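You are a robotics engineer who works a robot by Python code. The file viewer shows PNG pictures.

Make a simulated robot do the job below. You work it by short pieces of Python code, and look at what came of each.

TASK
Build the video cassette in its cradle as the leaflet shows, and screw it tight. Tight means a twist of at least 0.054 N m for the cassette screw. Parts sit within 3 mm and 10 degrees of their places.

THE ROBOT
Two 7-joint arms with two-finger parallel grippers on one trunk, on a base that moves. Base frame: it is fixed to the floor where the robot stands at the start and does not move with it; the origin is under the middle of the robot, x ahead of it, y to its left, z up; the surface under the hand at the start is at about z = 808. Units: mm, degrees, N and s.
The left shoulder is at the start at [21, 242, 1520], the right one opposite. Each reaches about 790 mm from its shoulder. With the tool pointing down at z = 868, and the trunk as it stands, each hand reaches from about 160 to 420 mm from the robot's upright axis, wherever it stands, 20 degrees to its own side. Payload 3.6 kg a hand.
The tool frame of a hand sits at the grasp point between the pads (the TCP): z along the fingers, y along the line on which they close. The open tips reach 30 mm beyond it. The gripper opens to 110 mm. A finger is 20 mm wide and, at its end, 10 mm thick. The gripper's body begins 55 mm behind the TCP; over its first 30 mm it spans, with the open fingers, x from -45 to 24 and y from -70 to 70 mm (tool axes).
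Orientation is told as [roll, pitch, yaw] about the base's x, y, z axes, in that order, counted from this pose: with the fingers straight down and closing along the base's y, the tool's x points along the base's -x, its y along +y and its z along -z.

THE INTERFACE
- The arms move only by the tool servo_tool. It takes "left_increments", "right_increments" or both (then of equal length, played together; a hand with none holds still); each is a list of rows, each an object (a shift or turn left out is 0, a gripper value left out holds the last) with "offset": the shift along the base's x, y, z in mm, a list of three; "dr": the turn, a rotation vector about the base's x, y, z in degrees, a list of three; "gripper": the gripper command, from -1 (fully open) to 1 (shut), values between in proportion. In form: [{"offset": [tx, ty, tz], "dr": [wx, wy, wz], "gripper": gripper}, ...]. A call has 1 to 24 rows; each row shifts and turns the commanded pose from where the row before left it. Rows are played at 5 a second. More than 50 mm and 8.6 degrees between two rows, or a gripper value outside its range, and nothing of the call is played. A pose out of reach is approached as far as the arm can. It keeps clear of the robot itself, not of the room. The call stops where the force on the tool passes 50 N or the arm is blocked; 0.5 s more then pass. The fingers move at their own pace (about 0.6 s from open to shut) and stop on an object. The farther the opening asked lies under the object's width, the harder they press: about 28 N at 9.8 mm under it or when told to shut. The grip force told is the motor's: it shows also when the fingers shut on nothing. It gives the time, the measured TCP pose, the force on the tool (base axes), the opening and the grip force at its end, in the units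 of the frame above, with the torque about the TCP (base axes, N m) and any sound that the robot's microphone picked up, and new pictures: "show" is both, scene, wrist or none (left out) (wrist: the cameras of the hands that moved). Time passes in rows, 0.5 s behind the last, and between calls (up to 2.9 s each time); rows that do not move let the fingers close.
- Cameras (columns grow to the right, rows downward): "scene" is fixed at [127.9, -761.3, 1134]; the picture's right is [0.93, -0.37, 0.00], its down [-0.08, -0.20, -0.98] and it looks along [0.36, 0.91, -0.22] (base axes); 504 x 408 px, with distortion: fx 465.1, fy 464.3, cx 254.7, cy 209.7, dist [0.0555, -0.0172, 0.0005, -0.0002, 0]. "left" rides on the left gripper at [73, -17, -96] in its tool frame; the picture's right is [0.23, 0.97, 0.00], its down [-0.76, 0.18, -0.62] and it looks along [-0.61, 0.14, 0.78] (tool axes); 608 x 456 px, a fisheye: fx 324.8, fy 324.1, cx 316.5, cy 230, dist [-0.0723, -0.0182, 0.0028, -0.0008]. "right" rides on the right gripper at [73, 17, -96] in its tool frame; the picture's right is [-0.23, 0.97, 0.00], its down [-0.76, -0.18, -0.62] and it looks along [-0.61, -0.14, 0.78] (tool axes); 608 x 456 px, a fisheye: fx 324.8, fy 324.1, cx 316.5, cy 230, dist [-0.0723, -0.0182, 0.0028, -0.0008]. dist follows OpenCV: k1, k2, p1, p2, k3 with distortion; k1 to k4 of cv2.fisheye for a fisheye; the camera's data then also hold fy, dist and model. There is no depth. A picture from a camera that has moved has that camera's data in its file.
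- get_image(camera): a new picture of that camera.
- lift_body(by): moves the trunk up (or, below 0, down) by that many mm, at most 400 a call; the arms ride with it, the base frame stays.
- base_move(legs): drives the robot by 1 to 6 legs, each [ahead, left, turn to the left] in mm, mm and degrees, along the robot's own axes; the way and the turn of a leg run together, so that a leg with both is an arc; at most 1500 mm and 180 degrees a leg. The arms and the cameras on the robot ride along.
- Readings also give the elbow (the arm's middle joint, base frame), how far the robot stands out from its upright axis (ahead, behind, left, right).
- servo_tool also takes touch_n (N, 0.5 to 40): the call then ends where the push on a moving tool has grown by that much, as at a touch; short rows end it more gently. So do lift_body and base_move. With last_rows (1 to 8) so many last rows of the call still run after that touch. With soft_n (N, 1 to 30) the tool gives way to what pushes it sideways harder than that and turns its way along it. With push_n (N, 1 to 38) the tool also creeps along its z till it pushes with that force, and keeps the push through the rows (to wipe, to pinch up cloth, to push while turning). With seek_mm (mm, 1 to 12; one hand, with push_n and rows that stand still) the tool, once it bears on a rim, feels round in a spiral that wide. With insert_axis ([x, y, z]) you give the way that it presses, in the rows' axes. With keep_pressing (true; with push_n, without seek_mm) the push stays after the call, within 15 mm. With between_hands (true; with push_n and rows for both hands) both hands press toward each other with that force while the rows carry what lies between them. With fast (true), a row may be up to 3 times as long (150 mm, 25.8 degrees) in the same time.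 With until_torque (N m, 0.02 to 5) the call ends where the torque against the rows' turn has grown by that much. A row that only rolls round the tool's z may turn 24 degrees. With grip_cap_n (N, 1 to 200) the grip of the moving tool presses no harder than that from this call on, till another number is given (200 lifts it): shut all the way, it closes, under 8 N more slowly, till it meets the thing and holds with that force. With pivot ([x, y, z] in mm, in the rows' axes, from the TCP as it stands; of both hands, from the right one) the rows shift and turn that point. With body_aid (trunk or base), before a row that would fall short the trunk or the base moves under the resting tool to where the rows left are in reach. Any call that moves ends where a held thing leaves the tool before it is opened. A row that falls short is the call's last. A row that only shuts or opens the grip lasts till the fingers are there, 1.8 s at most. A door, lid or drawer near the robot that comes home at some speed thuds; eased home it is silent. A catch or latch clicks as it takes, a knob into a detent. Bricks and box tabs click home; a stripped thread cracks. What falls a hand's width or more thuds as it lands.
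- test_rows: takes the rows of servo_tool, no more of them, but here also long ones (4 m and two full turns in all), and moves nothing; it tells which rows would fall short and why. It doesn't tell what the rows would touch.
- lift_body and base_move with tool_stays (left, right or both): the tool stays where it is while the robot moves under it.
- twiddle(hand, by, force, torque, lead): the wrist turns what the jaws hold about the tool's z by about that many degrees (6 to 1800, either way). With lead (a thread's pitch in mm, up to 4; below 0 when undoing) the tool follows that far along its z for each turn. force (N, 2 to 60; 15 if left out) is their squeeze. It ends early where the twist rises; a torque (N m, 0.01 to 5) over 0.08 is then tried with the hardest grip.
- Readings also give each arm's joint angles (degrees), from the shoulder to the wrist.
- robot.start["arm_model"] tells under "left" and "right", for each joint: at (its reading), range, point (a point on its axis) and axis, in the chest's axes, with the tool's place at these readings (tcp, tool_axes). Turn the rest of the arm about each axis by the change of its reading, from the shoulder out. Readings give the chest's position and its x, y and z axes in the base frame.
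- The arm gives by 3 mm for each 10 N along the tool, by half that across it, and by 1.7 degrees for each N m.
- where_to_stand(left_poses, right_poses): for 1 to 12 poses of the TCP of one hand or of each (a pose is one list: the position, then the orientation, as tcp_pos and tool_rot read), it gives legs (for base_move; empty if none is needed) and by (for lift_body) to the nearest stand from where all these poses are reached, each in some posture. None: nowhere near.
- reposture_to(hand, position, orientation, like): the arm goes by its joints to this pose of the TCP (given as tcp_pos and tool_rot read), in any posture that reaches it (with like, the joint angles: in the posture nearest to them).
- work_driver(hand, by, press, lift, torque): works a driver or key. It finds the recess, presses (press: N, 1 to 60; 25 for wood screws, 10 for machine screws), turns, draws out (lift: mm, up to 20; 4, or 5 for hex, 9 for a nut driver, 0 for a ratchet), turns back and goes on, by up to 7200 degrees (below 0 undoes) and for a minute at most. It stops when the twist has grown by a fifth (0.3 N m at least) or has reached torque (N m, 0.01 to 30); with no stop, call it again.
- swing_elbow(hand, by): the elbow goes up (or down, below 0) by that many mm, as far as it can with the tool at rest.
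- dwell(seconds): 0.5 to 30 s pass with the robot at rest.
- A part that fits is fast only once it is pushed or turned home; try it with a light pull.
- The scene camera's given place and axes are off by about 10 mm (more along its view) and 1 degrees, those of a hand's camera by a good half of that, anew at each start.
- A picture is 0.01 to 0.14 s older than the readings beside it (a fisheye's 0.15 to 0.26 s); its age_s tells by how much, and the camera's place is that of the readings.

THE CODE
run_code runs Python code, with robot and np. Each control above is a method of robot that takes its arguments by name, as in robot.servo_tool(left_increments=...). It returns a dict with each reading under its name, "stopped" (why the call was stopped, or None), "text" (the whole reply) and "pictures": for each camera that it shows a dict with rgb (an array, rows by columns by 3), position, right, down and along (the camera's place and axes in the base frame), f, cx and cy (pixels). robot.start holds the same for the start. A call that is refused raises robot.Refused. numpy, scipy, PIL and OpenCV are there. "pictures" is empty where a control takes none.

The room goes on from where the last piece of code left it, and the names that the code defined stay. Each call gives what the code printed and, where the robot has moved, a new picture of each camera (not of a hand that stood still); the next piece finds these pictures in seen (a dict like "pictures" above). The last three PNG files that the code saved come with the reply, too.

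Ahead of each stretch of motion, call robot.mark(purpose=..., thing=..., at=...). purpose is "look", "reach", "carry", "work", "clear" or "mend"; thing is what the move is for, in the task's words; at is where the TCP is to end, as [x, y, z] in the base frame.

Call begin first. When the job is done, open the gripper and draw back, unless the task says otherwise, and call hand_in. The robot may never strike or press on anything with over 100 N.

Request:
begin()

```text
The code runs in /workdir/runs/start0.
time: 0.0
left_tcp_pos: [341.2, 67.2, 1067.3]
left_tool_rot: [0.0, 0.0, -0.1]
left_ft_force: [0.7, -0.4, -0.6]
left_torque: [0.01, 0.02, 0.02]
left_opening: 110.0
left_finger_force: 0.2
left_joint angles: [8.9, -2.9, -29.7, 94.9, 49.4, -130.8, 77.8]
left_elbow: [95.2, 211.5, 1213.4]
right_tcp_pos: [452.2, -259.4, 1148.1]
right_tool_rot: [0.1, -0.1, 0.0]
right_ft_force: [0.2, 0.6, -1.1]
right_torque: [0.02, 0.0, -0.01]
right_opening: 110.1
right_finger_force: 0.2
right_joint angles: [26.9, -12.4, 17.1, 89.9, 101.7, 145.9, 103.6]
right_elbow: [183.2, -181.7, 1258.2]
trunk travel left (down, up): [-633.0, 130.0]
robot x, y, heading: [-0.4, -1.9, -0.0]
stands out: [504.0, 270.0, 301.0, 329.0]
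chest position: [2.5, 0.1, 1519.2]
chest axes: [[1.0, 0.0, -0.0044], [0.0, 1.0, 0.0], [0.0044, 0.0, 1.0]]
at 0 s; pictures: scene, right, left
```

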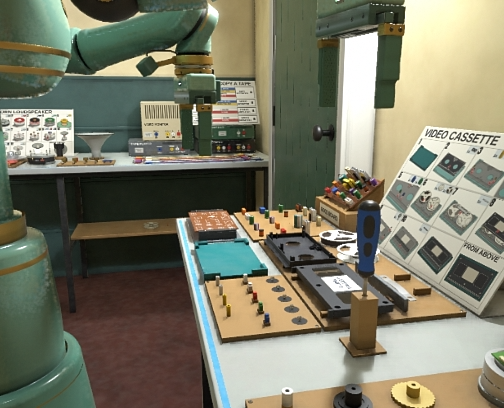

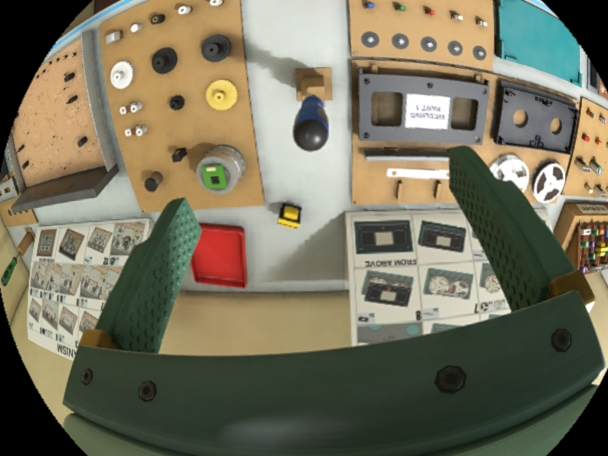

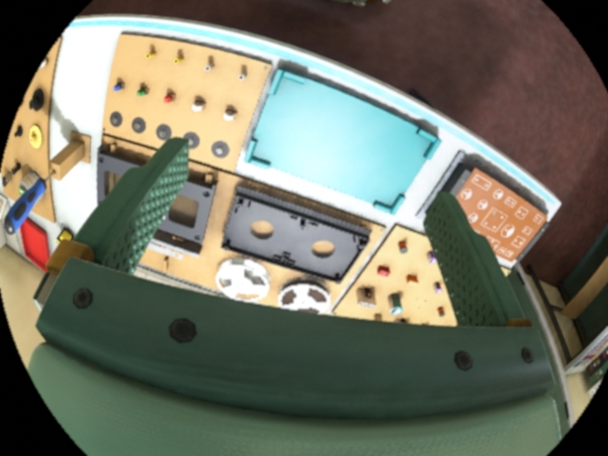

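```python
import cv2, os
from PIL import Image
print(robot.start.keys())
P=robot.start['pictures']
for k,v in P.items():
    print(k,{a:(b if a!='rgb' else b.shape) for a,b in v.items()})
def up(img,box,s,name):
    x0,y0,x1,y1=box
    c=cv2.resize(img[y0:y1,x0:x1],None,fx=s,fy=s,interpolation=cv2.INTER_CUBIC)
    Image.fromarray(c).save(name)
up(P['scene']['rgb'],(370,115,504,320),6,'a.png')
up(P['scene']['rgb'],(170,190,470,370),4,'b.png')
up(P['right']['rgb'],(330,0,608,360),4,'c.png')
print(robot.start['arm_model'])
print(os.listdir('.'))
```

```text
dict_keys(['stopped', 'text', 'time', 'left_tcp_pos', 'left_tool_rot', 'left_ft_force', 'left_torque', 'left_opening', 'left_finger_force', 'left_joint angles', 'left_elbow', 'right_tcp_pos', 'right_tool_rot', 'right_ft_force', 'right_torque', 'right_opening', 'right_finger_force', 'right_joint angles', 'right_elbow', 'trunk travel left (down, up)', 'robot x, y, heading', 'stands out', 'chest position', 'chest axes', 'pictures', 'arm_model'])
scene {'position': array([ 127.9, -761.3, 1134. ]), 'right': array([ 0.9284, -0.3715,  0.    ]), 'down': array([-0.0812, -0.2029, -0.9758]), 'along': array([ 0.3625,  0.906 , -0.2185]), 'f': 465.1, 'cx': 254.7, 'cy': 209.7, 'fy': 464.3, 'dist': array([ 0.0555, -0.0172,  0.0005, -0.0002,  0.    ]), 'model': 'radial', 'age_s': 0.082, 'rgb': (408, 504, 3)}
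right {'position': array([ 377.5, -242.4, 1246.3]), 'right': array([0.2265, 0.9741, 0.002 ]), 'down': array([ 0.7617, -0.1783,  0.6229]), 'along': array([ 0.6071, -0.1395, -0.7823]), 'f': 324.8, 'cx': 316.5, 'cy': 230.0, 'fy': 324.1, 'dist': array([-0.0723, -0.0182,  0.0028, -0.0008]), 'model': 'fisheye', 'age_s': 0.151, 'rgb': (456, 608, 3)}
left {'position': array([ 269.2,   51.7, 1161.7]), 'right': array([-2.281e-01,  9.736e-01,  1.000e-04]), 'down': array([0.7611, 0.1782, 0.6237]), 'along': array([ 0.6073,  0.1423, -0.7816]), 'f': 324.8, 'cx': 316.5, 'cy': 230.0, 'fy': 324.1, 'dist': array([-0.0723, -0.0182,  0.0028, -0.0008]), 'model': 'fisheye', 'age_s': 0.196, 'rgb': (456, 608, 3)}
{'left': {'at': [8.9, -2.92, -29.74, 94.91, 49.38, -130.82, 77.81], 'range': [[-66.0, 170.0], [-23.0, 147.0], [-147.0, 147.0], [2.0, 144.0], [-164.0, 164.0], [-164.0, 164.0], [-172.0, 172.0]], 'point': [[19.5, 173.7, 0.2], [19.5, 241.8, 0.2], [34.0, 237.0, -92.1], [92.7, 211.4, -302.9], [176.5, 163.6, -308.8], [340.5, 67.8, -261.1], [340.8, 67.8, -316.1]], 'axis': [[0.0, -1.0, 0.0], [0.9879, 0.0, 0.155], [-0.1548, 0.0509, 0.9866], [-0.4969, -0.8672, -0.0332], [-0.8375, 0.4892, -0.2435], [-0.8485, -0.183, 0.4966], [-0.0042, 0.0, 1.0]], 'slides': [False, False, False, False, False, False, False], 'tcp': [341.3, 67.8, -451.1], 'tool_axes': [[-1.0, -0.0001, -0.0042], [-0.0001, 1.0, 0.0], [0.0042, 0.0, -1.0]]}, 'right': {'at': [26.88, -12.41, 17.07, 89.89, 101.73, 145.86, 103.6], 'range': [[-66.0, 170.0], [-23.0, 147.0], [-147.0, 147.0], [2.0, 144.0], [-164.0, 164.0], [-164.0, 164.0], [-172.0, 172.0]], 'point': [[19.5, -173.6, 0.3], [19.5, -241.6, 0.3], [60.9, -221.5, -81.3], [183.0, -183.0, -260.5], [277.2, -203.1, -251.4], [449.9, -259.1, -178.1], [450.1, -259.1, -233.1]], 'axis': [[0.0, -1.0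, 0.0], [-0.8918, 0.0, -0.4524], [0.4418, 0.2148, -0.871], [-0.1688, -0.9336, -0.3159], [0.882, -0.2862, 0.3745], [0.8439, 0.2038, -0.4962], [0.0046, 0.0002, -1.0]], 'slides': [False, False, False, False, False, False, False], 'tcp': [450.8, -259.1, -368.1], 'tool_axes': [[-1.0, -0.0001, -0.0046], [-0.0001, 1.0, 0.0002], [0.0046, 0.0002, -1.0]]}}
['now.json', '.link', '.new', 'a.png', '.mark', 'c.png', '.shown', 'printed.txt', 'pics', 'b.png']
at 0 s; pictures: a.png, b.png, c.png
```

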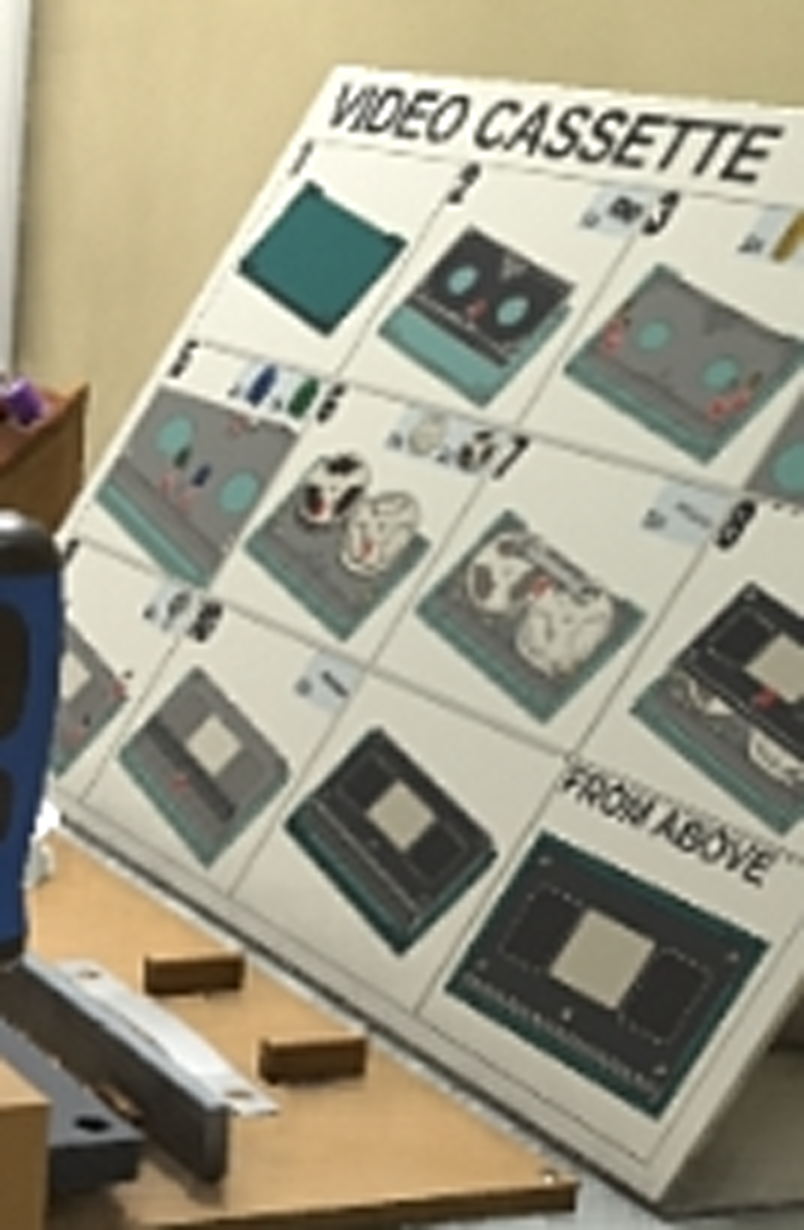

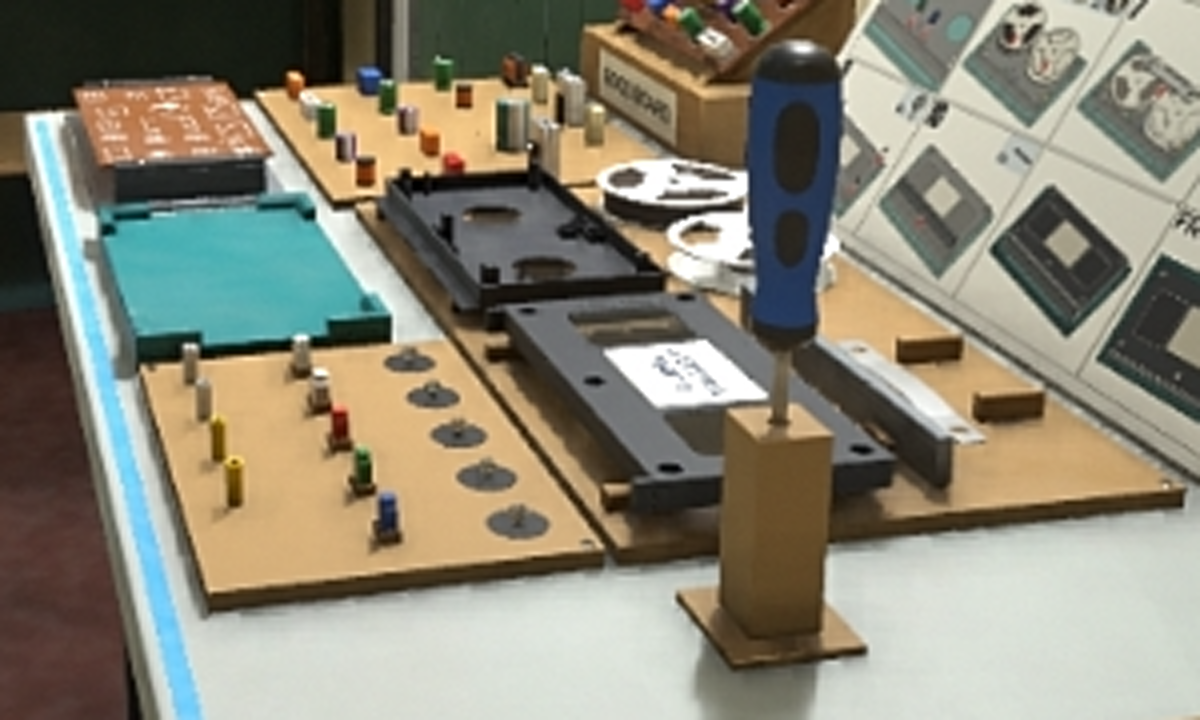

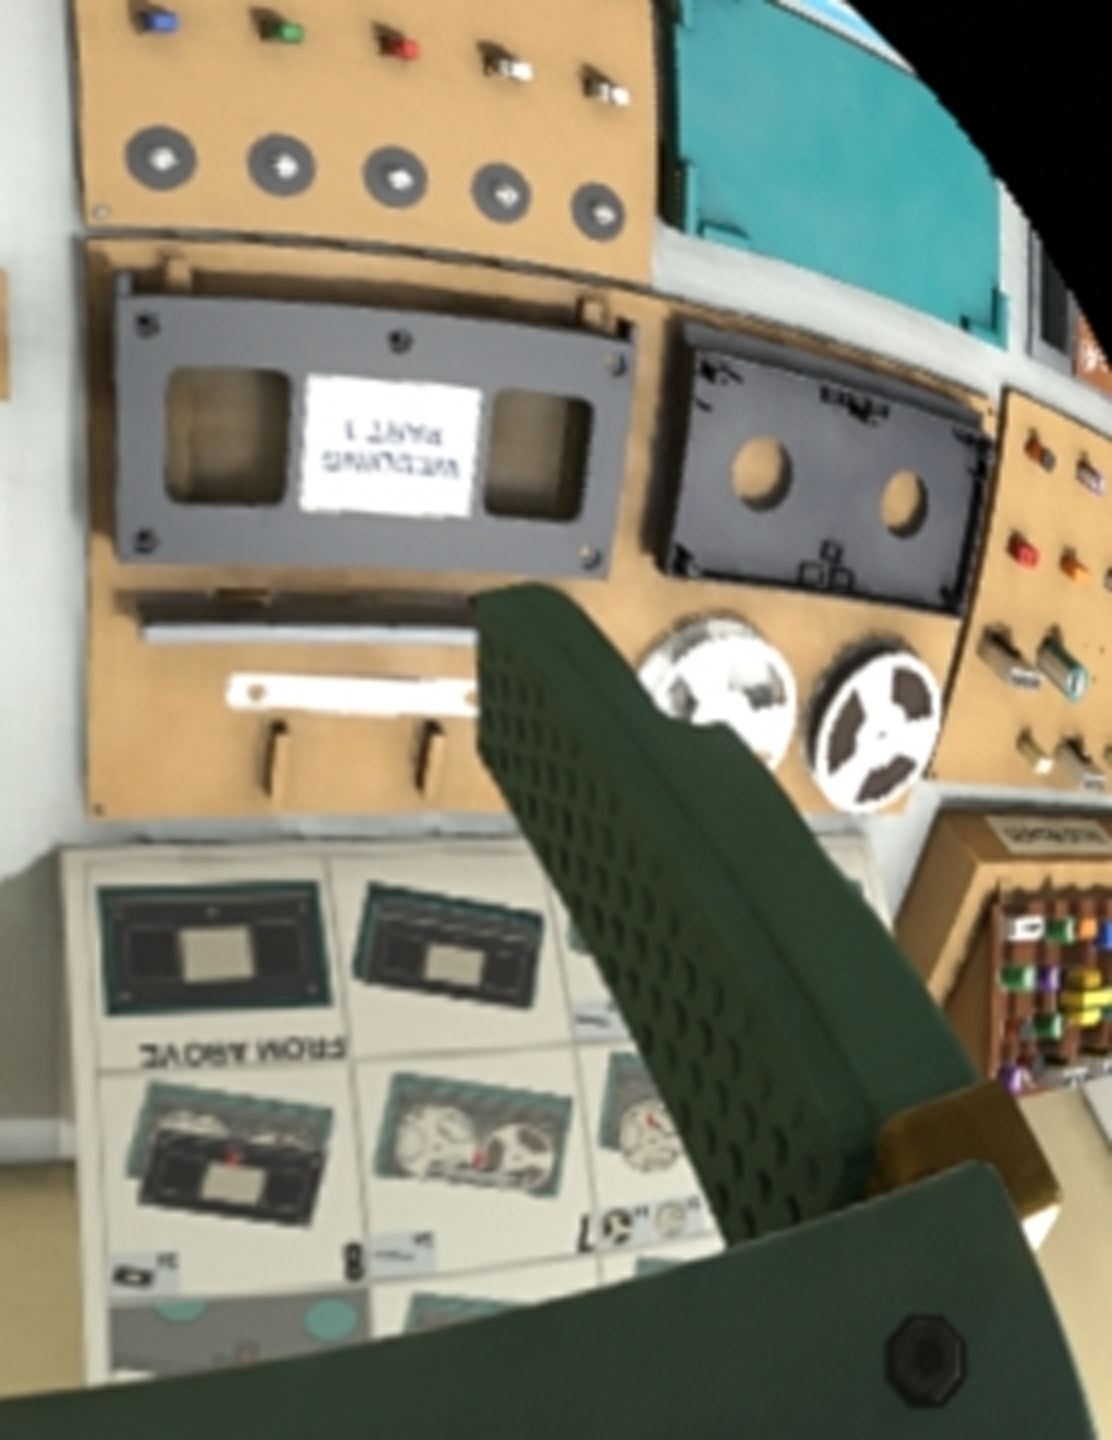

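```python
from scipy.spatial.transform import Rotation as Rot
def cam_R(c):
    return np.array([c['right'],c['down'],c['along']])
def proj(c,pts):
    pts=np.asarray(pts,float); sh=pts.shape[:-1]
    p=(pts.reshape(-1,3)-c['position'])@cam_R(c).T
    d=c['dist']
    if c['model']=='fisheye':
        r=np.hypot(p[:,0],p[:,1]); th=np.arctan2(r,p[:,2])
        td=th*(1+d[0]*th**2+d[1]*th**4+d[2]*th**6+d[3]*th**8)
        s=td/np.maximum(r,1e-9)
        u=c['f']*p[:,0]*s+c['cx']; v=c['fy']*p[:,1]*s+c['cy']
        bad=th>1.45
    else:
        x=p[:,0]/p[:,2];y=p[:,1]/p[:,2];r2=x*x+y*y
        k=1+d[0]*r2+d[1]*r2**2+d[4]*r2**3
        u=c['f']*(x*k+2*d[2]*x*y+d[3]*(r2+2*x*x))+c['cx']; v=c['fy']*(y*k+d[2]*(r2+2*y*y)+2*d[3]*x*y)+c['cy']
        bad=(p[:,2]<=0)|(r2>1.5)
    u=np.where(bad,-1000,u);v=np.where(bad,-1000,v)
    return np.stack([u,v],-1).reshape(sh+(2,))
def ray(c,uv):
    u,v=uv; x=(u-c['cx'])/c['f']; y=(v-c['cy'])/c['fy']; d=c['dist']
    if c['model']=='fisheye':
        td=np.hypot(x,y); th=td
        for i in range(30):
            f=th*(1+d[0]*th**2+d[1]*th**4+d[2]*th**6+d[3]*th**8)-td
            df=1+3*d[0]*th**2+5*d[1]*th**4+7*d[2]*th**6+9*d[3]*th**8
            th-=f/df
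        s=np.sin(th)/max(td,1e-9); p=np.array([x*s,y*s,np.cos(th)])
    else:
        K=np.array([[c['f'],0,c['cx']],[0,c['fy'],c['cy']],[0,0,1]])
        q=cv2.undistortPoints(np.array([[[u,v]]],float),K,np.array(d,float))[0,0]
        p=np.array([q[0],q[1],1]);p/=np.linalg.norm(p)
    w=cam_R(c).T@p
    return w/np.linalg.norm(w)
def onz(c,uv,z):
    r=ray(c,uv); t=(z-c['position'][2])/r[2]; return c['position']+t*r
def tri(obs):
    A=np.zeros((3,3));b=np.zeros(3)
    for c,uv in obs:
        r=ray(c,uv);M=np.eye(3)-np.outer(r,r);A+=M;b+=M@c['position']
    X=np.linalg.solve(A,b)
    return X,[np.round(proj(c,X)-np.array(uv),1) for c,uv in obs]
def warp(c,o,eu,ev,nu,nv):
    U,V=np.meshgrid(np.arange(nu),np.arange(nv))
    pts=np.array(o)+U[...,None]*np.array(eu)+V[...,None]*np.array(ev)
    m=proj(c,pts).astype(np.float32)
    return cv2.remap(c['rgb'],m[...,0],m[...,1],cv2.INTER_CUBIC)
def ortho(c,z,xr,yr,s,name=None,grid=20):
    # picture: up = +x, left = +y
    nu=int((yr[1]-yr[0])*s);nv=int((xr[1]-xr[0])*s)
    im=warp(c,[xr[1],yr[1],z],[0,-1/s,0],[-1/s,0,0],nu,nv).copy()
    if grid:
        for x in np.arange(np.ceil(xr[0]/grid)*grid,xr[1],grid):
            v=int(round((xr[1]-x)*s)); cv2.line(im,(0,v),(8,v),(255,0,255),1); cv2.putText(im,'%d'%x,(9,v+4),0,0.38,(255,0,255),1)
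            for y in np.arange(np.ceil(yr[0]/grid)*grid,yr[1],grid):
                u=int(round((yr[1]-y)*s)); cv2.drawMarker(im,(u,v),(255,0,255),cv2.MARKER_CROSS,5,1)
        for y in np.arange(np.ceil(yr[0]/grid)*grid,yr[1],grid):
            u=int(round((yr[1]-y)*s)); cv2.putText(im,'%d'%y,(u-12,12),0,0.38,(255,0,255),1)
    if name: Image.fromarray(im).save(name)
    return im
ortho(P['left'],815,(180,620),(-300,280),2,'a.png',40)
ortho(P['right'],815,(180,720),(-320,260),2,'b.png',40)
ortho(P['scene'],815,(180,720),(-320,260),2,'c.png',40)
```

```text
at 0 s; pictures: a.png, b.png, c.png
```

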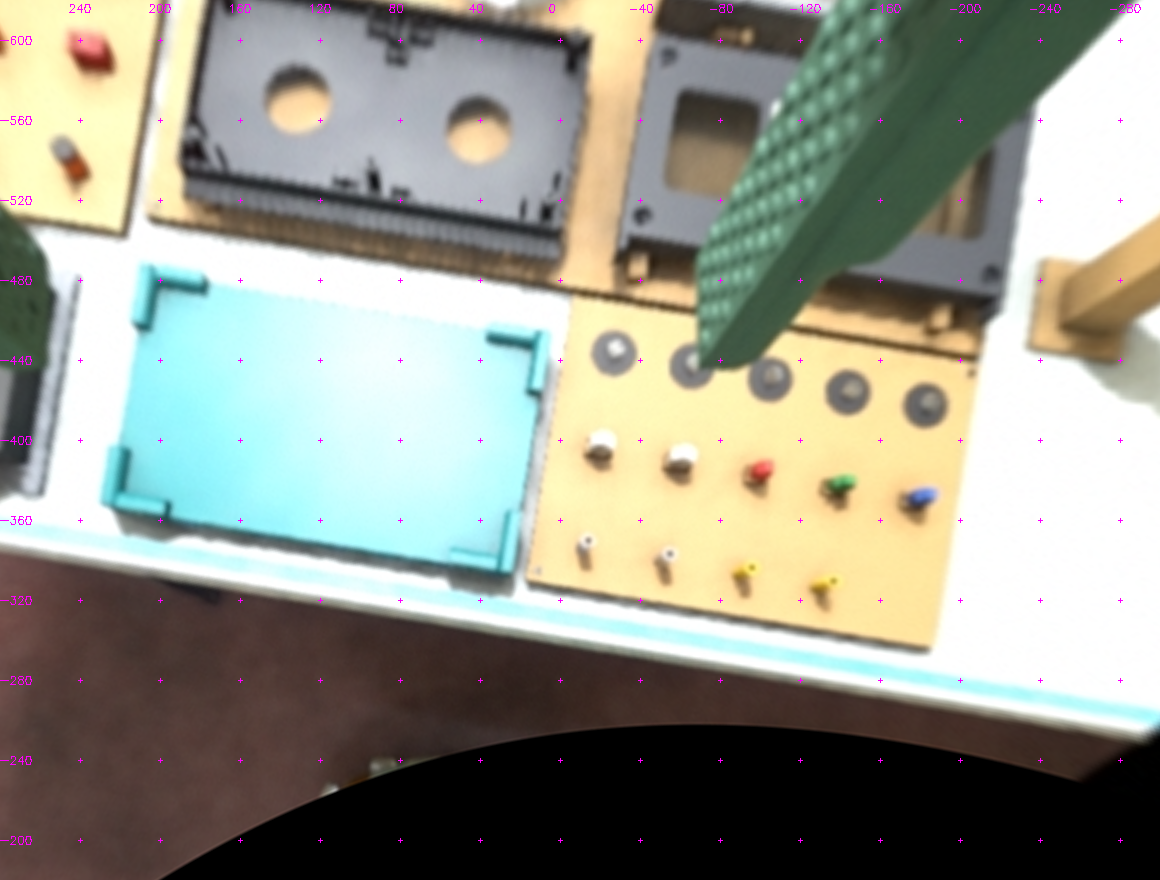

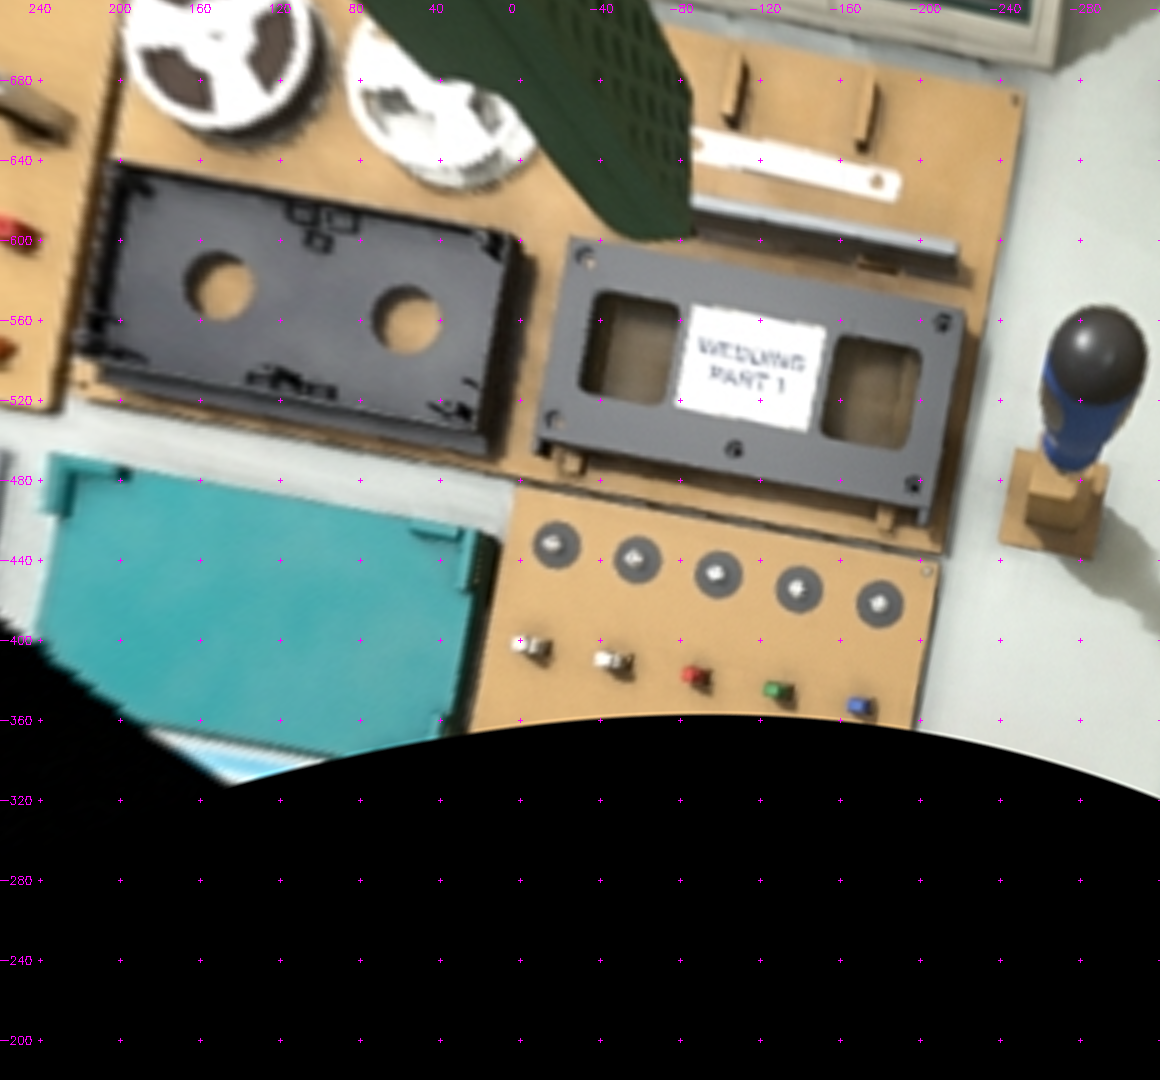

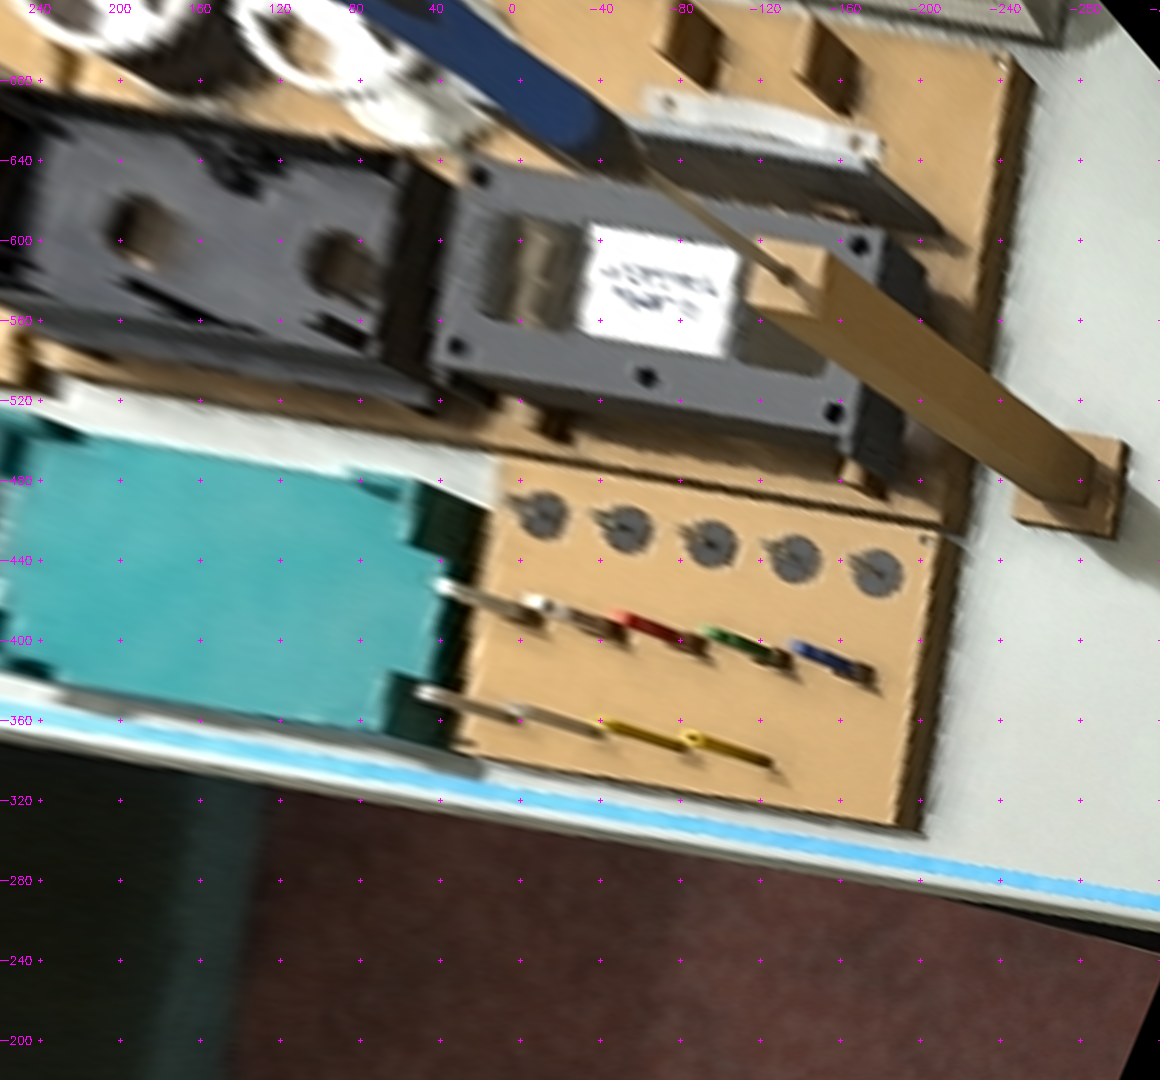

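```python
S=P['scene'];R0=P['right'];L0=P['left']
# leaflet points
def a2s(u,v): return (370+(u+.5)/6-.5,115+(v+.5)/6-.5)
def c2r(u,v): return (330+(u+.5)/4-.5,(v+.5)/4-.5)
for n,(a,b) in dict(br=((660,1200),(62,848)),fa_tl=((548,832),(331,1008)),fa_br=((656,1115),(99,886)),fa_bl=((445,990),(319,882)),fa_tr=((768,938),(108,1015)),n8=((735,525),(354,1262)),n7=((510,458),(585,1235))).items():
    print(n,tri([(S,a2s(*a)),(R0,c2r(*b))]))
for p in [[700,150,840,0,0,-10],[680,30,840,0,0,-10],[410,120,830,0,0,-10],[560,80,830,0,0,-10]]:
    print(p,robot.where_to_stand(left_poses=[p])['text'])
print(robot.where_to_stand(left_poses=[[700,150,840,0,0,-10],[680,30,840,0,0,-10],[410,120,830,0,0,-10],[560,80,830,0,0,-10]],right_poses=[[640,-130,840,0,0,-10],[410,120,840,0,0,-10],[330,-130,840,0,0,-10],[470,-270,1000,0,0,-10]])['text'])
up(S['rgb'],(0,0,504,408),2,'a.png')
up(L0['rgb'],(80,20,460,330),3,'b.png')
```

```text
br (array([ 689.17486583, -267.76385461,  818.19778312]), [array([-3.6,  1.4]), array([-1. ,  3.2])])
fa_tl (array([ 744.16268587, -171.14304175,  880.54836754]), [array([-2.4,  1.2]), array([-0.8,  2.6])])
fa_br (array([ 699.0927994 , -255.50866273,  834.65359759]), [array([-3.4,  1.5]), array([-1. ,  3.2])])
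fa_bl (array([ 717.37032683, -164.63654767,  833.82134816]), [array([-2.6,  1. ]), array([-0.8,  2.7])])
fa_tr (array([ 726.19520569, -260.24346949,  880.79361558]), [array([-3.1,  1.6]), array([-0.9,  3. ])])
n8 (array([ 793.90698604, -180.17498031,  969.05068223]), [array([-1.7,  1.2]), array([-0.6,  2. ])])
n7 (array([811.20735837, -79.50507741, 970.61465449]), [array([-1.4,  0.9]), array([-0.5,  1.8])])
[700, 150, 840, 0, 0, -10] legs: [[150.0, 0.0, 0.0]]
by: -400.0
[680, 30, 840, 0, 0, -10] legs: [[150.0, -75.0, 0.0]]
by: -400.0
[410, 120, 830, 0, 0, -10] legs: []
by: -300.0
[560, 80, 830, 0, 0, -10] legs: []
by: -500.0
legs: [[0.0, 75.0, 0.0], [0.0, 0.0, -15.0]]
by: -600.0
at 0 s; pictures: scene, a.png, b.png
```

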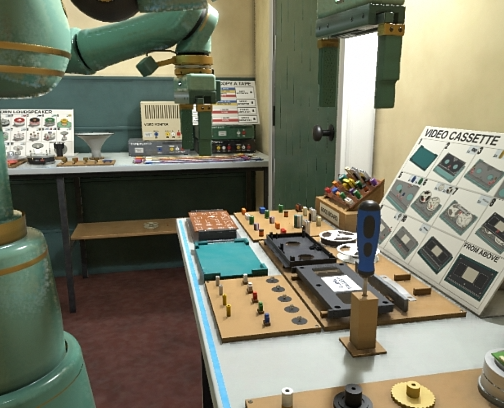

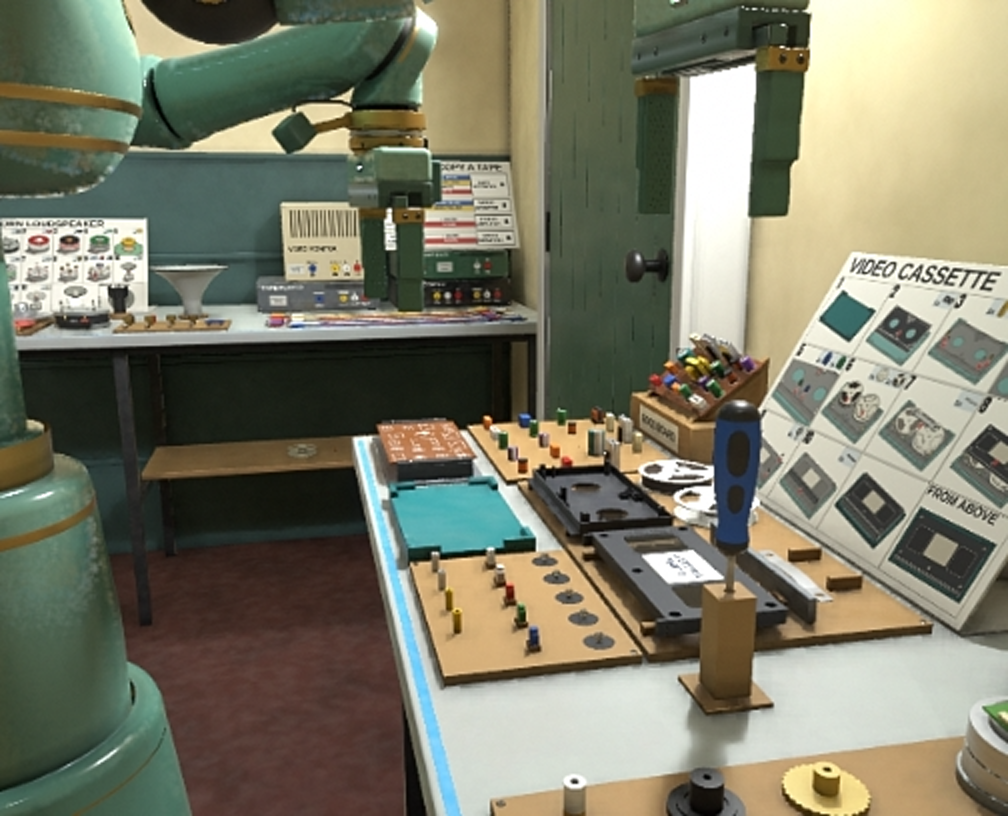

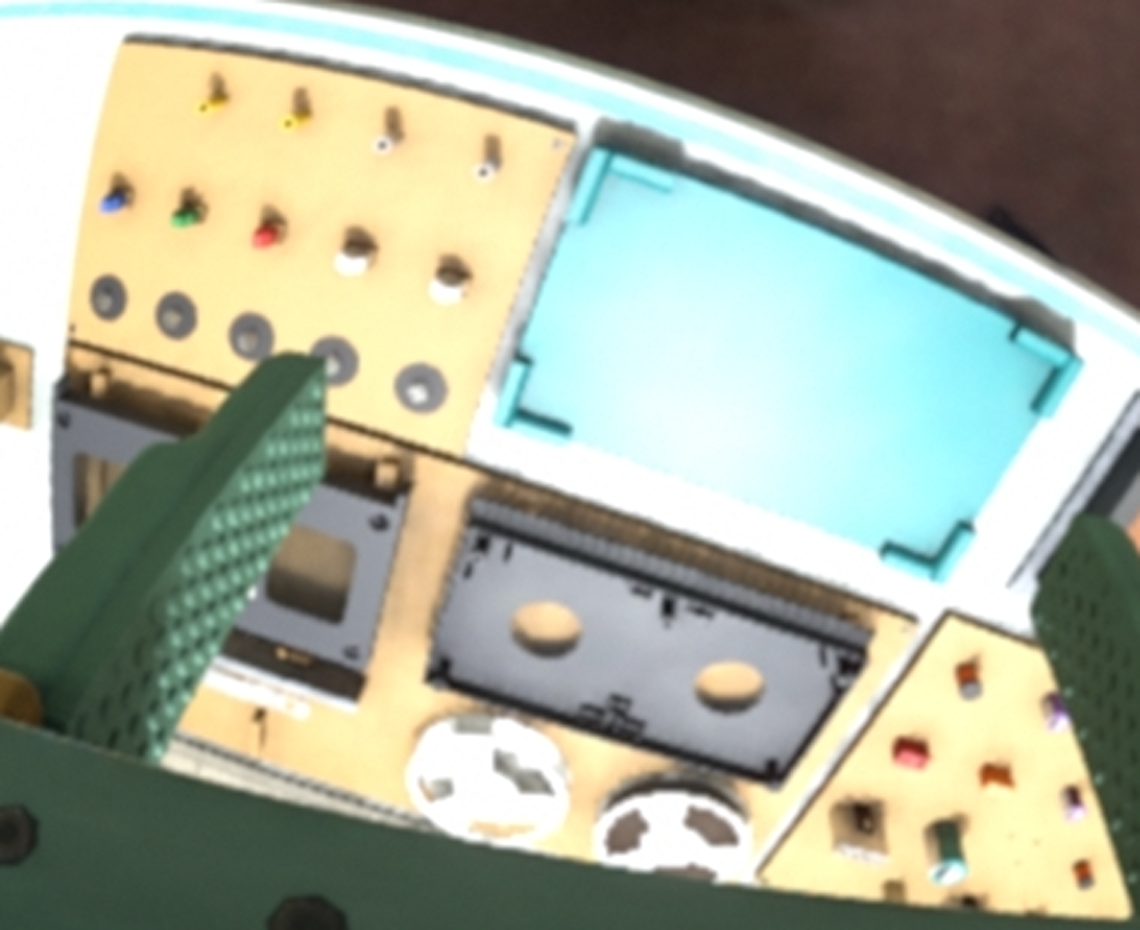

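```python
def sil(uv):
    r=ray(S,uv);p=S['position']
    t=-(p[:2]@r[:2])/(r[:2]@r[:2]); X=p+t*r
    return np.round([np.hypot(*X[:2]),X[2]])
for uv in [(68,20),(71,50),(62,80),(40,95),(3,100),(12,205),(26,215),(28,228),(45,245),(57,290),(64,330),(78,350),(94,405)]:
    print(uv,sil(uv))
AM=robot.start['arm_model']
def fk(side,q,chest=None,full=False):
    m=AM[side];T=np.eye(4);pts=[]
    for i in range(7):
        a=np.array(m['axis'][i]);p=np.array(m['point'][i])
        pts.append(T[:3,:3]@p+T[:3,3])
        Rm=Rot.from_rotvec(a/np.linalg.norm(a)*np.radians(q[i]-m['at'][i])).as_matrix()
        Ti=np.eye(4);Ti[:3,:3]=Rm;Ti[:3,3]=p-Rm@p;T=T@Ti
    tcp=T[:3,:3]@np.array(m['tcp'])+T[:3,3];Rt=T[:3,:3]@np.array(m['tool_axes']).T
    if chest is not None:
        cp,cR=chest;tcp=cp+cR@tcp;Rt=cR@Rt;pts=[cp+cR@p for p in pts]
    return (tcp,Rt,pts) if full else (tcp,Rt)
for s in ['left','right']:
    t,Rt,pts=fk(s,[0,0,0,0,0,0,0],full=True);print(s,np.round(t),np.round(Rt,2),np.round(pts))
print(tri([(L0,(80+ (420+.5)/3-.5,20+(387+.5)/3-.5)),(R0,c2r(598,211))]))
for p in [[680,30,840,0,0,-10],[600,0,840,0,0,-10],[550,0,840,0,0,-10],[500,0,840,0,0,-10],[450,0,840,0,0,-10],[400,0,840,0,0,-10],[350,0,840,0,0,-10],[300,0,840,0,0,-10],[250,0,840,0,0,-10]]:
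    print(p,robot.where_to_stand(right_poses=[p])['text'].replace('\n',' '))
```

```text
(68, 20) [ 147. 1250.]
(71, 50) [ 147. 1210.]
(62, 80) [ 131. 1169.]
(40, 95) [ 100. 1147.]
(3, 100) [  53. 1140.]
(12, 205) [ 48. 989.]
(26, 215) [ 65. 972.]
(28, 228) [ 66. 952.]
(45, 245) [ 86. 922.]
(57, 290) [ 97. 847.]
(64, 330) [102. 778.]
(78, 350) [120. 739.]
(94, 405) [138. 635.]
left [  20.  242. -790.] [[-1.  0.  0.]
 [ 0.  1.  0.]
 [-0.  0. -1.]] [[  20.  174.    0.]
 [  20.  242.    0.]
 [  20.  242.  -93.]
 [  49.  242. -312.]
 [  20.  242. -404.]
 [  20.  242. -600.]
 [  20.  242. -655.]]
right [  20. -242. -790.] [[-1. -0.  0.]
 [-0.  1. -0.]
 [-0. -0. -1.]] [[  20. -174.    0.]
 [  20. -242.    0.]
 [  20. -242.  -93.]
 [  49. -242. -312.]
 [  20. -242. -404.]
 [  20. -242. -600.]
 [  20. -242. -655.]]
(array([442.89809267, -24.14944008, 822.70701263]), [array([0.6, 2.9]), array([-1.4, -2. ])])
[680, 30, 840, 0, 0, -10] legs: [[150.0, 75.0, 0.0]] by: -400.0
[600, 0, 840, 0, 0, -10] legs: [[75.0, 75.0, 0.0]] by: -400.0
[550, 0, 840, 0, 0, -10] legs: [] by: -500.0
[500, 0, 840, 0, 0, -10] legs: [] by: -400.0
[450, 0, 840, 0, 0, -10] legs: [] by: -400.0
[400, 0, 840, 0, 0, -10] legs: [] by: -400.0
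[350, 0, 840, 0, 0, -10] legs: [[75.0, 0.0, 0.0]] by: -200.0
[300, 0, 840, 0, 0, -10] legs: [[75.0, 75.0, 0.0]] by: -100.0
[250, 0, 840, 0, 0, -10] legs: [] by: -200.0
at 0 s; pictures: scene
```

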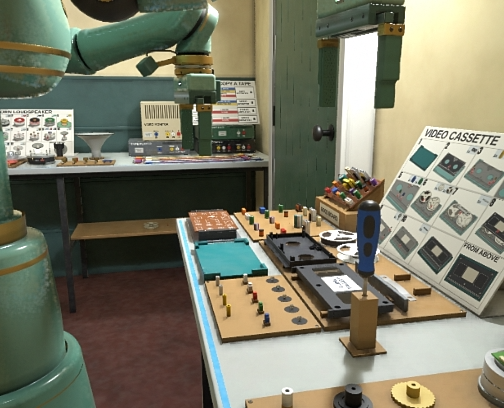

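```python
BY=-10.0
def Rz(a): return Rot.from_euler('z',a,degrees=True).as_matrix()
R_DOWN=np.diag([-1.,1,-1])
def toolR(rpy): return Rot.from_euler('xyz',rpy,degrees=True).as_matrix()@R_DOWN
def rpy_of(R): return Rot.from_matrix(R@R_DOWN.T).as_euler('xyz',degrees=True)
def fkj(side,q):
    m=AM[side];R=np.eye(3);t=np.zeros(3);ps=[];ax=[]
    for i in range(7):
        a=np.array(m['axis'][i]);a=a/np.linalg.norm(a);p=np.array(m['point'][i])
        ps.append(R@p+t);ax.append(R@a)
        th=np.radians(q[i]-m['at'][i]);K=np.array([[0,-a[2],a[1]],[a[2],0,-a[0]],[-a[1],a[0],0]])
        Rm=np.eye(3)+np.sin(th)*K+(1-np.cos(th))*K@K
        t=R@(p-Rm@p)+t;R=R@Rm
    return R@np.array(m['tcp'])+t,R@np.array(m['tool_axes']).T,np.array(ps),np.array(ax)
def ik(side,p,Rt,q0,it=60):
    rg=np.array(AM[side]['range']);q=np.array(q0,float);mid=rg.mean(1);hw=(rg[:,1]-rg[:,0])/2
    for k in range(it):
        t,R,ps,ax=fkj(side,q)
        e=np.r_[(p-t)/300,Rot.from_matrix(Rt@R.T).as_rotvec()]
        J=np.vstack([np.cross(ax,t-ps).T/300,ax.T])
        Jp=J.T@np.linalg.inv(J@J.T+1e-3*np.eye(6))
        z=-0.3*((q-mid)/hw)**5 if k<it-8 else np.zeros(7)
        dq=Jp@e+(np.eye(7)-np.linalg.pinv(J)@J)@z
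        dq*=min(1,0.3/max(1e-9,np.abs(dq).max()))
        q=np.clip(q+np.degrees(dq),rg[:,0],rg[:,1])
    t,R,ps,ax=fkj(side,q)
    err=np.linalg.norm(p-t)+3*np.degrees(np.linalg.norm(Rot.from_matrix(Rt@R.T).as_rotvec()))
    return q,err,np.minimum(q-rg[:,0],rg[:,1]-q).min(),ps[3]
tasks=dict(cr=(383,186,840,0),crFL=(340,270,840,0),crFR=(340,100,840,0),cr90=(383,186,840,90),scrFL=(345,270,1020,0),scrFR=(345,100,1020,0),low=(544,185,840,90),reel1=(654,263,850,0),reel2=(659,152,850,0),up=(547,-23,850,90),spr=(646,-23,850,90),sm=(338,-70,850,0),drv=(508,-185,1080,0))
q0=robot.start['right_joint angles']
for (bu,bv,h,lift) in [(100,200,0,-300),(100,280,0,-300),(60,250,20,-300),(30,250,30,-300),(30,200,30,-300),(60,200,20,-350),(0,150,40,-300)]:
    out=[]
    for n,(u,v,z,yw) in tasks.items():
        p=Rz(-h)@np.array([u-bu,v-bv,z-(1519+lift)])
        q,err,mg,el=ik('right',p,toolR([0,0,yw-h]),q0)
        out.append('%s:%s/%d'%(n,('%d'%mg if err<2 else 'X%d'%err),el[2]+1519+lift))
    print((bu,bv,h,lift),' '.join(out))
```

```text
(100, 200, 0, -300) cr:1/933 crFL:0/939 crFR:2/934 cr90:1/933 scrFL:X370/947 scrFR:X343/939 low:8/975 reel1:X96/1145 reel2:X28/1104 up:10/953 spr:11/1023 sm:X6/926 drv:X63/1250
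(100, 280, 0, -300) cr:0/931 crFL:1/936 crFR:1/930 cr90:0/931 scrFL:X344/938 scrFR:X336/976 low:14/955 reel1:X26/1128 reel2:3/1057 up:9/967 spr:13/1037 sm:X25/931 drv:7/1278
(60, 250, 20, -300) cr:0/929 crFL:1/932 crFR:3/928 cr90:0/929 scrFL:X379/945 scrFR:X245/1030 low:11/944 reel1:5/1056 reel2:9/1026 up:9/941 spr:16/1041 sm:6/1141 drv:24/1295
(30, 250, 30, -300) cr:0/928 crFL:0/930 crFR:3/925 cr90:0/928 scrFL:X369/968 scrFR:X154/1066 low:7/953 reel1:9/1052 reel2:12/1044 up:8/941 spr:24/1064 sm:6/1094 drv:37/1303
(30, 200, 30, -300) cr:0/929 crFL:1/931 crFR:2/928 cr90:0/929 scrFL:X407/967 scrFR:X237/1033 low:10/952 reel1:8/1079 reel2:11/1044 up:8/940 spr:18/1054 sm:3/1135 drv:28/1300
(60, 200, 20, -350) cr:X153/882 crFL:X138/884 crFR:X148/880 cr90:X153/882 scrFL:X467/909 scrFR:X329/985 low:X2/929 reel1:3/1040 reel2:8/992 up:X17/968 spr:8/1014 sm:X36/1203 drv:14/1275
(0, 150, 40, -300) cr:0/930 crFL:1/931 crFR:0/927 cr90:0/930 scrFL:X406/998 scrFR:X214/1042 low:10/963 reel1:7/1099 reel2:15/1067 up:9/1028 spr:23/1065 sm:1/1126 drv:30/1306
at 0 s; pictures: none, as the robot has not moved
```

```python
seeds=[q0,[20,50,-30,90,140,110,60],[40,70,-60,80,120,100,90]]
def best(p,Rt,side='right',seeds=seeds):
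    b=None
    for s in seeds:
        r=ik(side,p,Rt,s,40)
        sc=r[2] if r[1]<2 else -r[1]
        if b is None or sc>b[0]: b=(sc,)+r
    return b
import time;t0=time.time()
for (bu,bv,h,lift) in [(120,330,10,-150),(120,330,20,-150),(110,300,20,-150),(120,300,25,-100),(100,300,20,-200),(130,350,0,-200),(100,300,35,-120)]:
    out=[]
    for n,(u,v,z,yw) in tasks.items():
        p=Rz(-h)@np.array([u-bu,v-bv,z-(1519+lift)])
        sc,q,err,mg,el=best(p,toolR([0,0,yw-h]))
        out.append('%s:%d/%d'%(n,sc,el[2]+1519+lift))
        if n in('cr','cr90','scrFL'): out.append(str(np.round(q).astype(int)))
    print((bu,bv,h,lift),' '.join(out))
print(time.time()-t0)
```

```text
(120, 330, 10, -150) cr:7/1075 [-19 -16   3 107 133 105 150] crFL:4/1089 crFR:7/1085 cr90:18/1065 [-19  -4  -6 107 140 108  70] scrFL:-12/1095 [-21 -23 -22 134  74 161 116] scrFR:-87/1078 low:12/1072 reel1:4/1187 reel2:9/1160 up:16/1083 spr:24/1156 sm:6/1062 drv:26/1291
(120, 330, 20, -150) cr:5/1084 [-24 -18  11 112 137 102 152] crFL:2/1098 crFR:4/1101 cr90:18/1075 [-25  -4   0 112 143 105  75] scrFL:-4/1101 [-25 -23 -18 141  78 159 122] scrFR:-84/1082 low:14/1062 reel1:5/1140 reel2:10/1131 up:20/1066 spr:26/1126 sm:3/1065 drv:38/1296
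(110, 300, 20, -150) cr:4/1081 [-21 -18   7 109 134 103 156] crFL:0/1093 crFR:4/1097 cr90:18/1069 [-22  -4  -4 109 141 107  79] scrFL:-11/1095 [-21 -23 -21 136  74 162 123] scrFR:-60/1088 low:13/1066 reel1:5/1160 reel2:9/1141 up:17/1069 spr:24/1128 sm:2/1069 drv:32/1296
(120, 300, 25, -100) cr:1/1137 [-22 -22  15 101 141  88 160] crFL:-39/1146 crFR:1/1152 cr90:16/1125 [-25  -6   1 101 147  91  86] scrFL:7/1139 [-26 -15 -19 133 102 141 154] scrFR:-13/1162 low:12/1114 reel1:8/1202 reel2:12/1187 up:18/1114 spr:27/1170 sm:1/1125 drv:38/1294
(100, 300, 20, -200) cr:7/1027 [-21 -15   3 118 127 119 150] crFL:4/1037 crFR:7/1045 cr90:20/1016 [-20  -2  -6 118 134 122  72] scrFL:-181/1039 [-16 -23 -18 141  45 164  94] scrFR:-189/1050 low:16/1016 reel1:5/1102 reel2:10/1086 up:20/1018 spr:23/1077 sm:5/1018 drv:33/1295
(130, 350, 0, -200) cr:10/1018 [-16 -12  -6 113 125 121 139] crFL:8/1032 crFR:12/1024 cr90:20/1010 [-14  -2 -13 113 131 124  58] scrFL:-159/1045 [-20 -23 -25 138  47 164  83] scrFR:-223/1041 low:13/1029 reel1:0/1147 reel2:6/1123 up:17/1043 spr:20/1128 sm:13/1007 drv:19/1279
(100, 300, 35, -120) cr:0/1122 [-25 -23  23 109 143  92 160] crFL:-38/1129 crFR:-2/1142 cr90:14/1114 [-29  -7   8 109 150  94  86] scrFL:4/1122 [-27 -17 -11 140  97 149 148] scrFR:-58/1156 low:12/1090 reel1:8/1170 reel2:14/1159 up:18/1107 spr:32/1130 sm:8/1105 drv:36/1299
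9.28902292251587
at 0 s; pictures: none, as the robot has not moved
```

```python
seeds2=[[0,0,0,100,40,-110,30],[20,40,-30,90,20,-110,-60]]
for (bu,bv,h,lift) in [(120,330,10,-150),(120,350,15,-150),(120,300,20,-150),(120,330,15,-50),(130,380,0,-200)]:
    out=[]
    for n,(u,v,z,yw) in tasks.items():
        p=Rz(-h)@np.array([u-bu,v-bv,z-(1519+lift)])
        sc,q,err,mg,el=best(p,toolR([0,0,yw-h]),seeds=seeds2)
        out.append('%s:%d/%d'%(n,sc,el[2]+1519+lift))
        if n in('cr','cr90','scrFL','sm'): out.append(str(np.round(q).astype(int)))
    print((bu,bv,h,lift),' '.join(out))
```

```text
(120, 330, 10, -150) cr:37/1067 [ -13   16  -24  107   43 -107   71] crFL:32/1060 crFR:29/1097 cr90:37/1084 [  -5   28  -39  107   50 -102   -6] scrFL:-28/1096 [ -22  -23  -22  134   32 -157   73] scrFR:-63/1078 low:44/1096 reel1:19/1174 reel2:30/1137 up:60/1122 spr:39/1144 sm:32/1107 [-33  16  24 108  56 -98  24] drv:40/1276
(120, 350, 15, -150) cr:33/1077 [ -20   18  -18  111   43 -104   70] crFL:34/1067 crFR:27/1112 cr90:33/1099 [-12  33 -34 111  49 -98  -6] scrFL:-20/1099 [ -25  -23  -16  140   35 -157   72] scrFR:-48/1202 low:49/1096 reel1:28/1130 reel2:36/1115 up:63/1130 spr:46/1138 sm:30/1107 [-35  10  35 107  57 -98  16] drv:34/1242
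(120, 300, 20, -150) cr:33/1073 [ -19   16  -21  110   40 -105   78] crFL:31/1062 crFR:26/1112 cr90:33/1088 [ -11   29  -36  110   47 -101    2] scrFL:-23/1100 [ -24  -23  -22  137   32 -156   81] scrFR:-60/1095 low:48/1092 reel1:28/1125 reel2:35/1104 up:56/1130 spr:58/1129 sm:25/1112 [-39   2  34 113  52 -97  19] drv:31/1246
(120, 330, 15, -50) cr:36/1164 [-12  14 -24  85  31 -80  61] crFL:31/1158 crFR:40/1187 cr90:46/1174 [ -7  23 -38  85  37 -78 -17] scrFL:21/1164 [ -18    3  -28  122   42 -132   89] scrFR:11/1219 low:39/1187 reel1:-53/1278 reel2:-33/1271 up:49/1203 spr:-34/1239 sm:35/1200 [-31  16  19  85  47 -72  12] drv:42/1292
(130, 380, 0, -200) cr:29/1019 [  -9   18  -24  114   54 -121   70] crFL:28/1011 crFR:23/1050 cr90:29/1053 [   3   35  -44  114   62 -110   -5] scrFL:-129/1042 [ -19  -23  -19  141   23 -164   51] scrFR:-191/1054 low:46/1066 reel1:20/1124 reel2:29/1108 up:60/1090 spr:30/1131 sm:34/1077 [ -28   32   17  109   70 -106   30] drv:48/1257
at 0 s; pictures: none, as the robot has not moved
```

```python
def gam(im,g): return (255*(im/255.)**g).astype(np.uint8)
up(gam(L0['rgb'],0.6),(280,0,608,240),3,'a.png')
up(gam(S['rgb'],0.5),(0,150,280,408),4,'b.png')
for uv in [(411,90),(424,100)]:
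    print(onz(L0,uv,0))
print(tri([(L0,(413,90)),(S,(209,395))]))
print(onz(S,(72,311),0))
```

```text
[440.55433583 453.44322848   0.        ]
[461.99755197 516.4810555    0.        ]
(array([406.10022814, 323.90574225, 375.43695152]), [array([-4.3,  7.1]), array([-8.7,  1.3])])
[  86.0639986  1899.14716525    0.        ]
at 0 s; pictures: a.png, b.png
```

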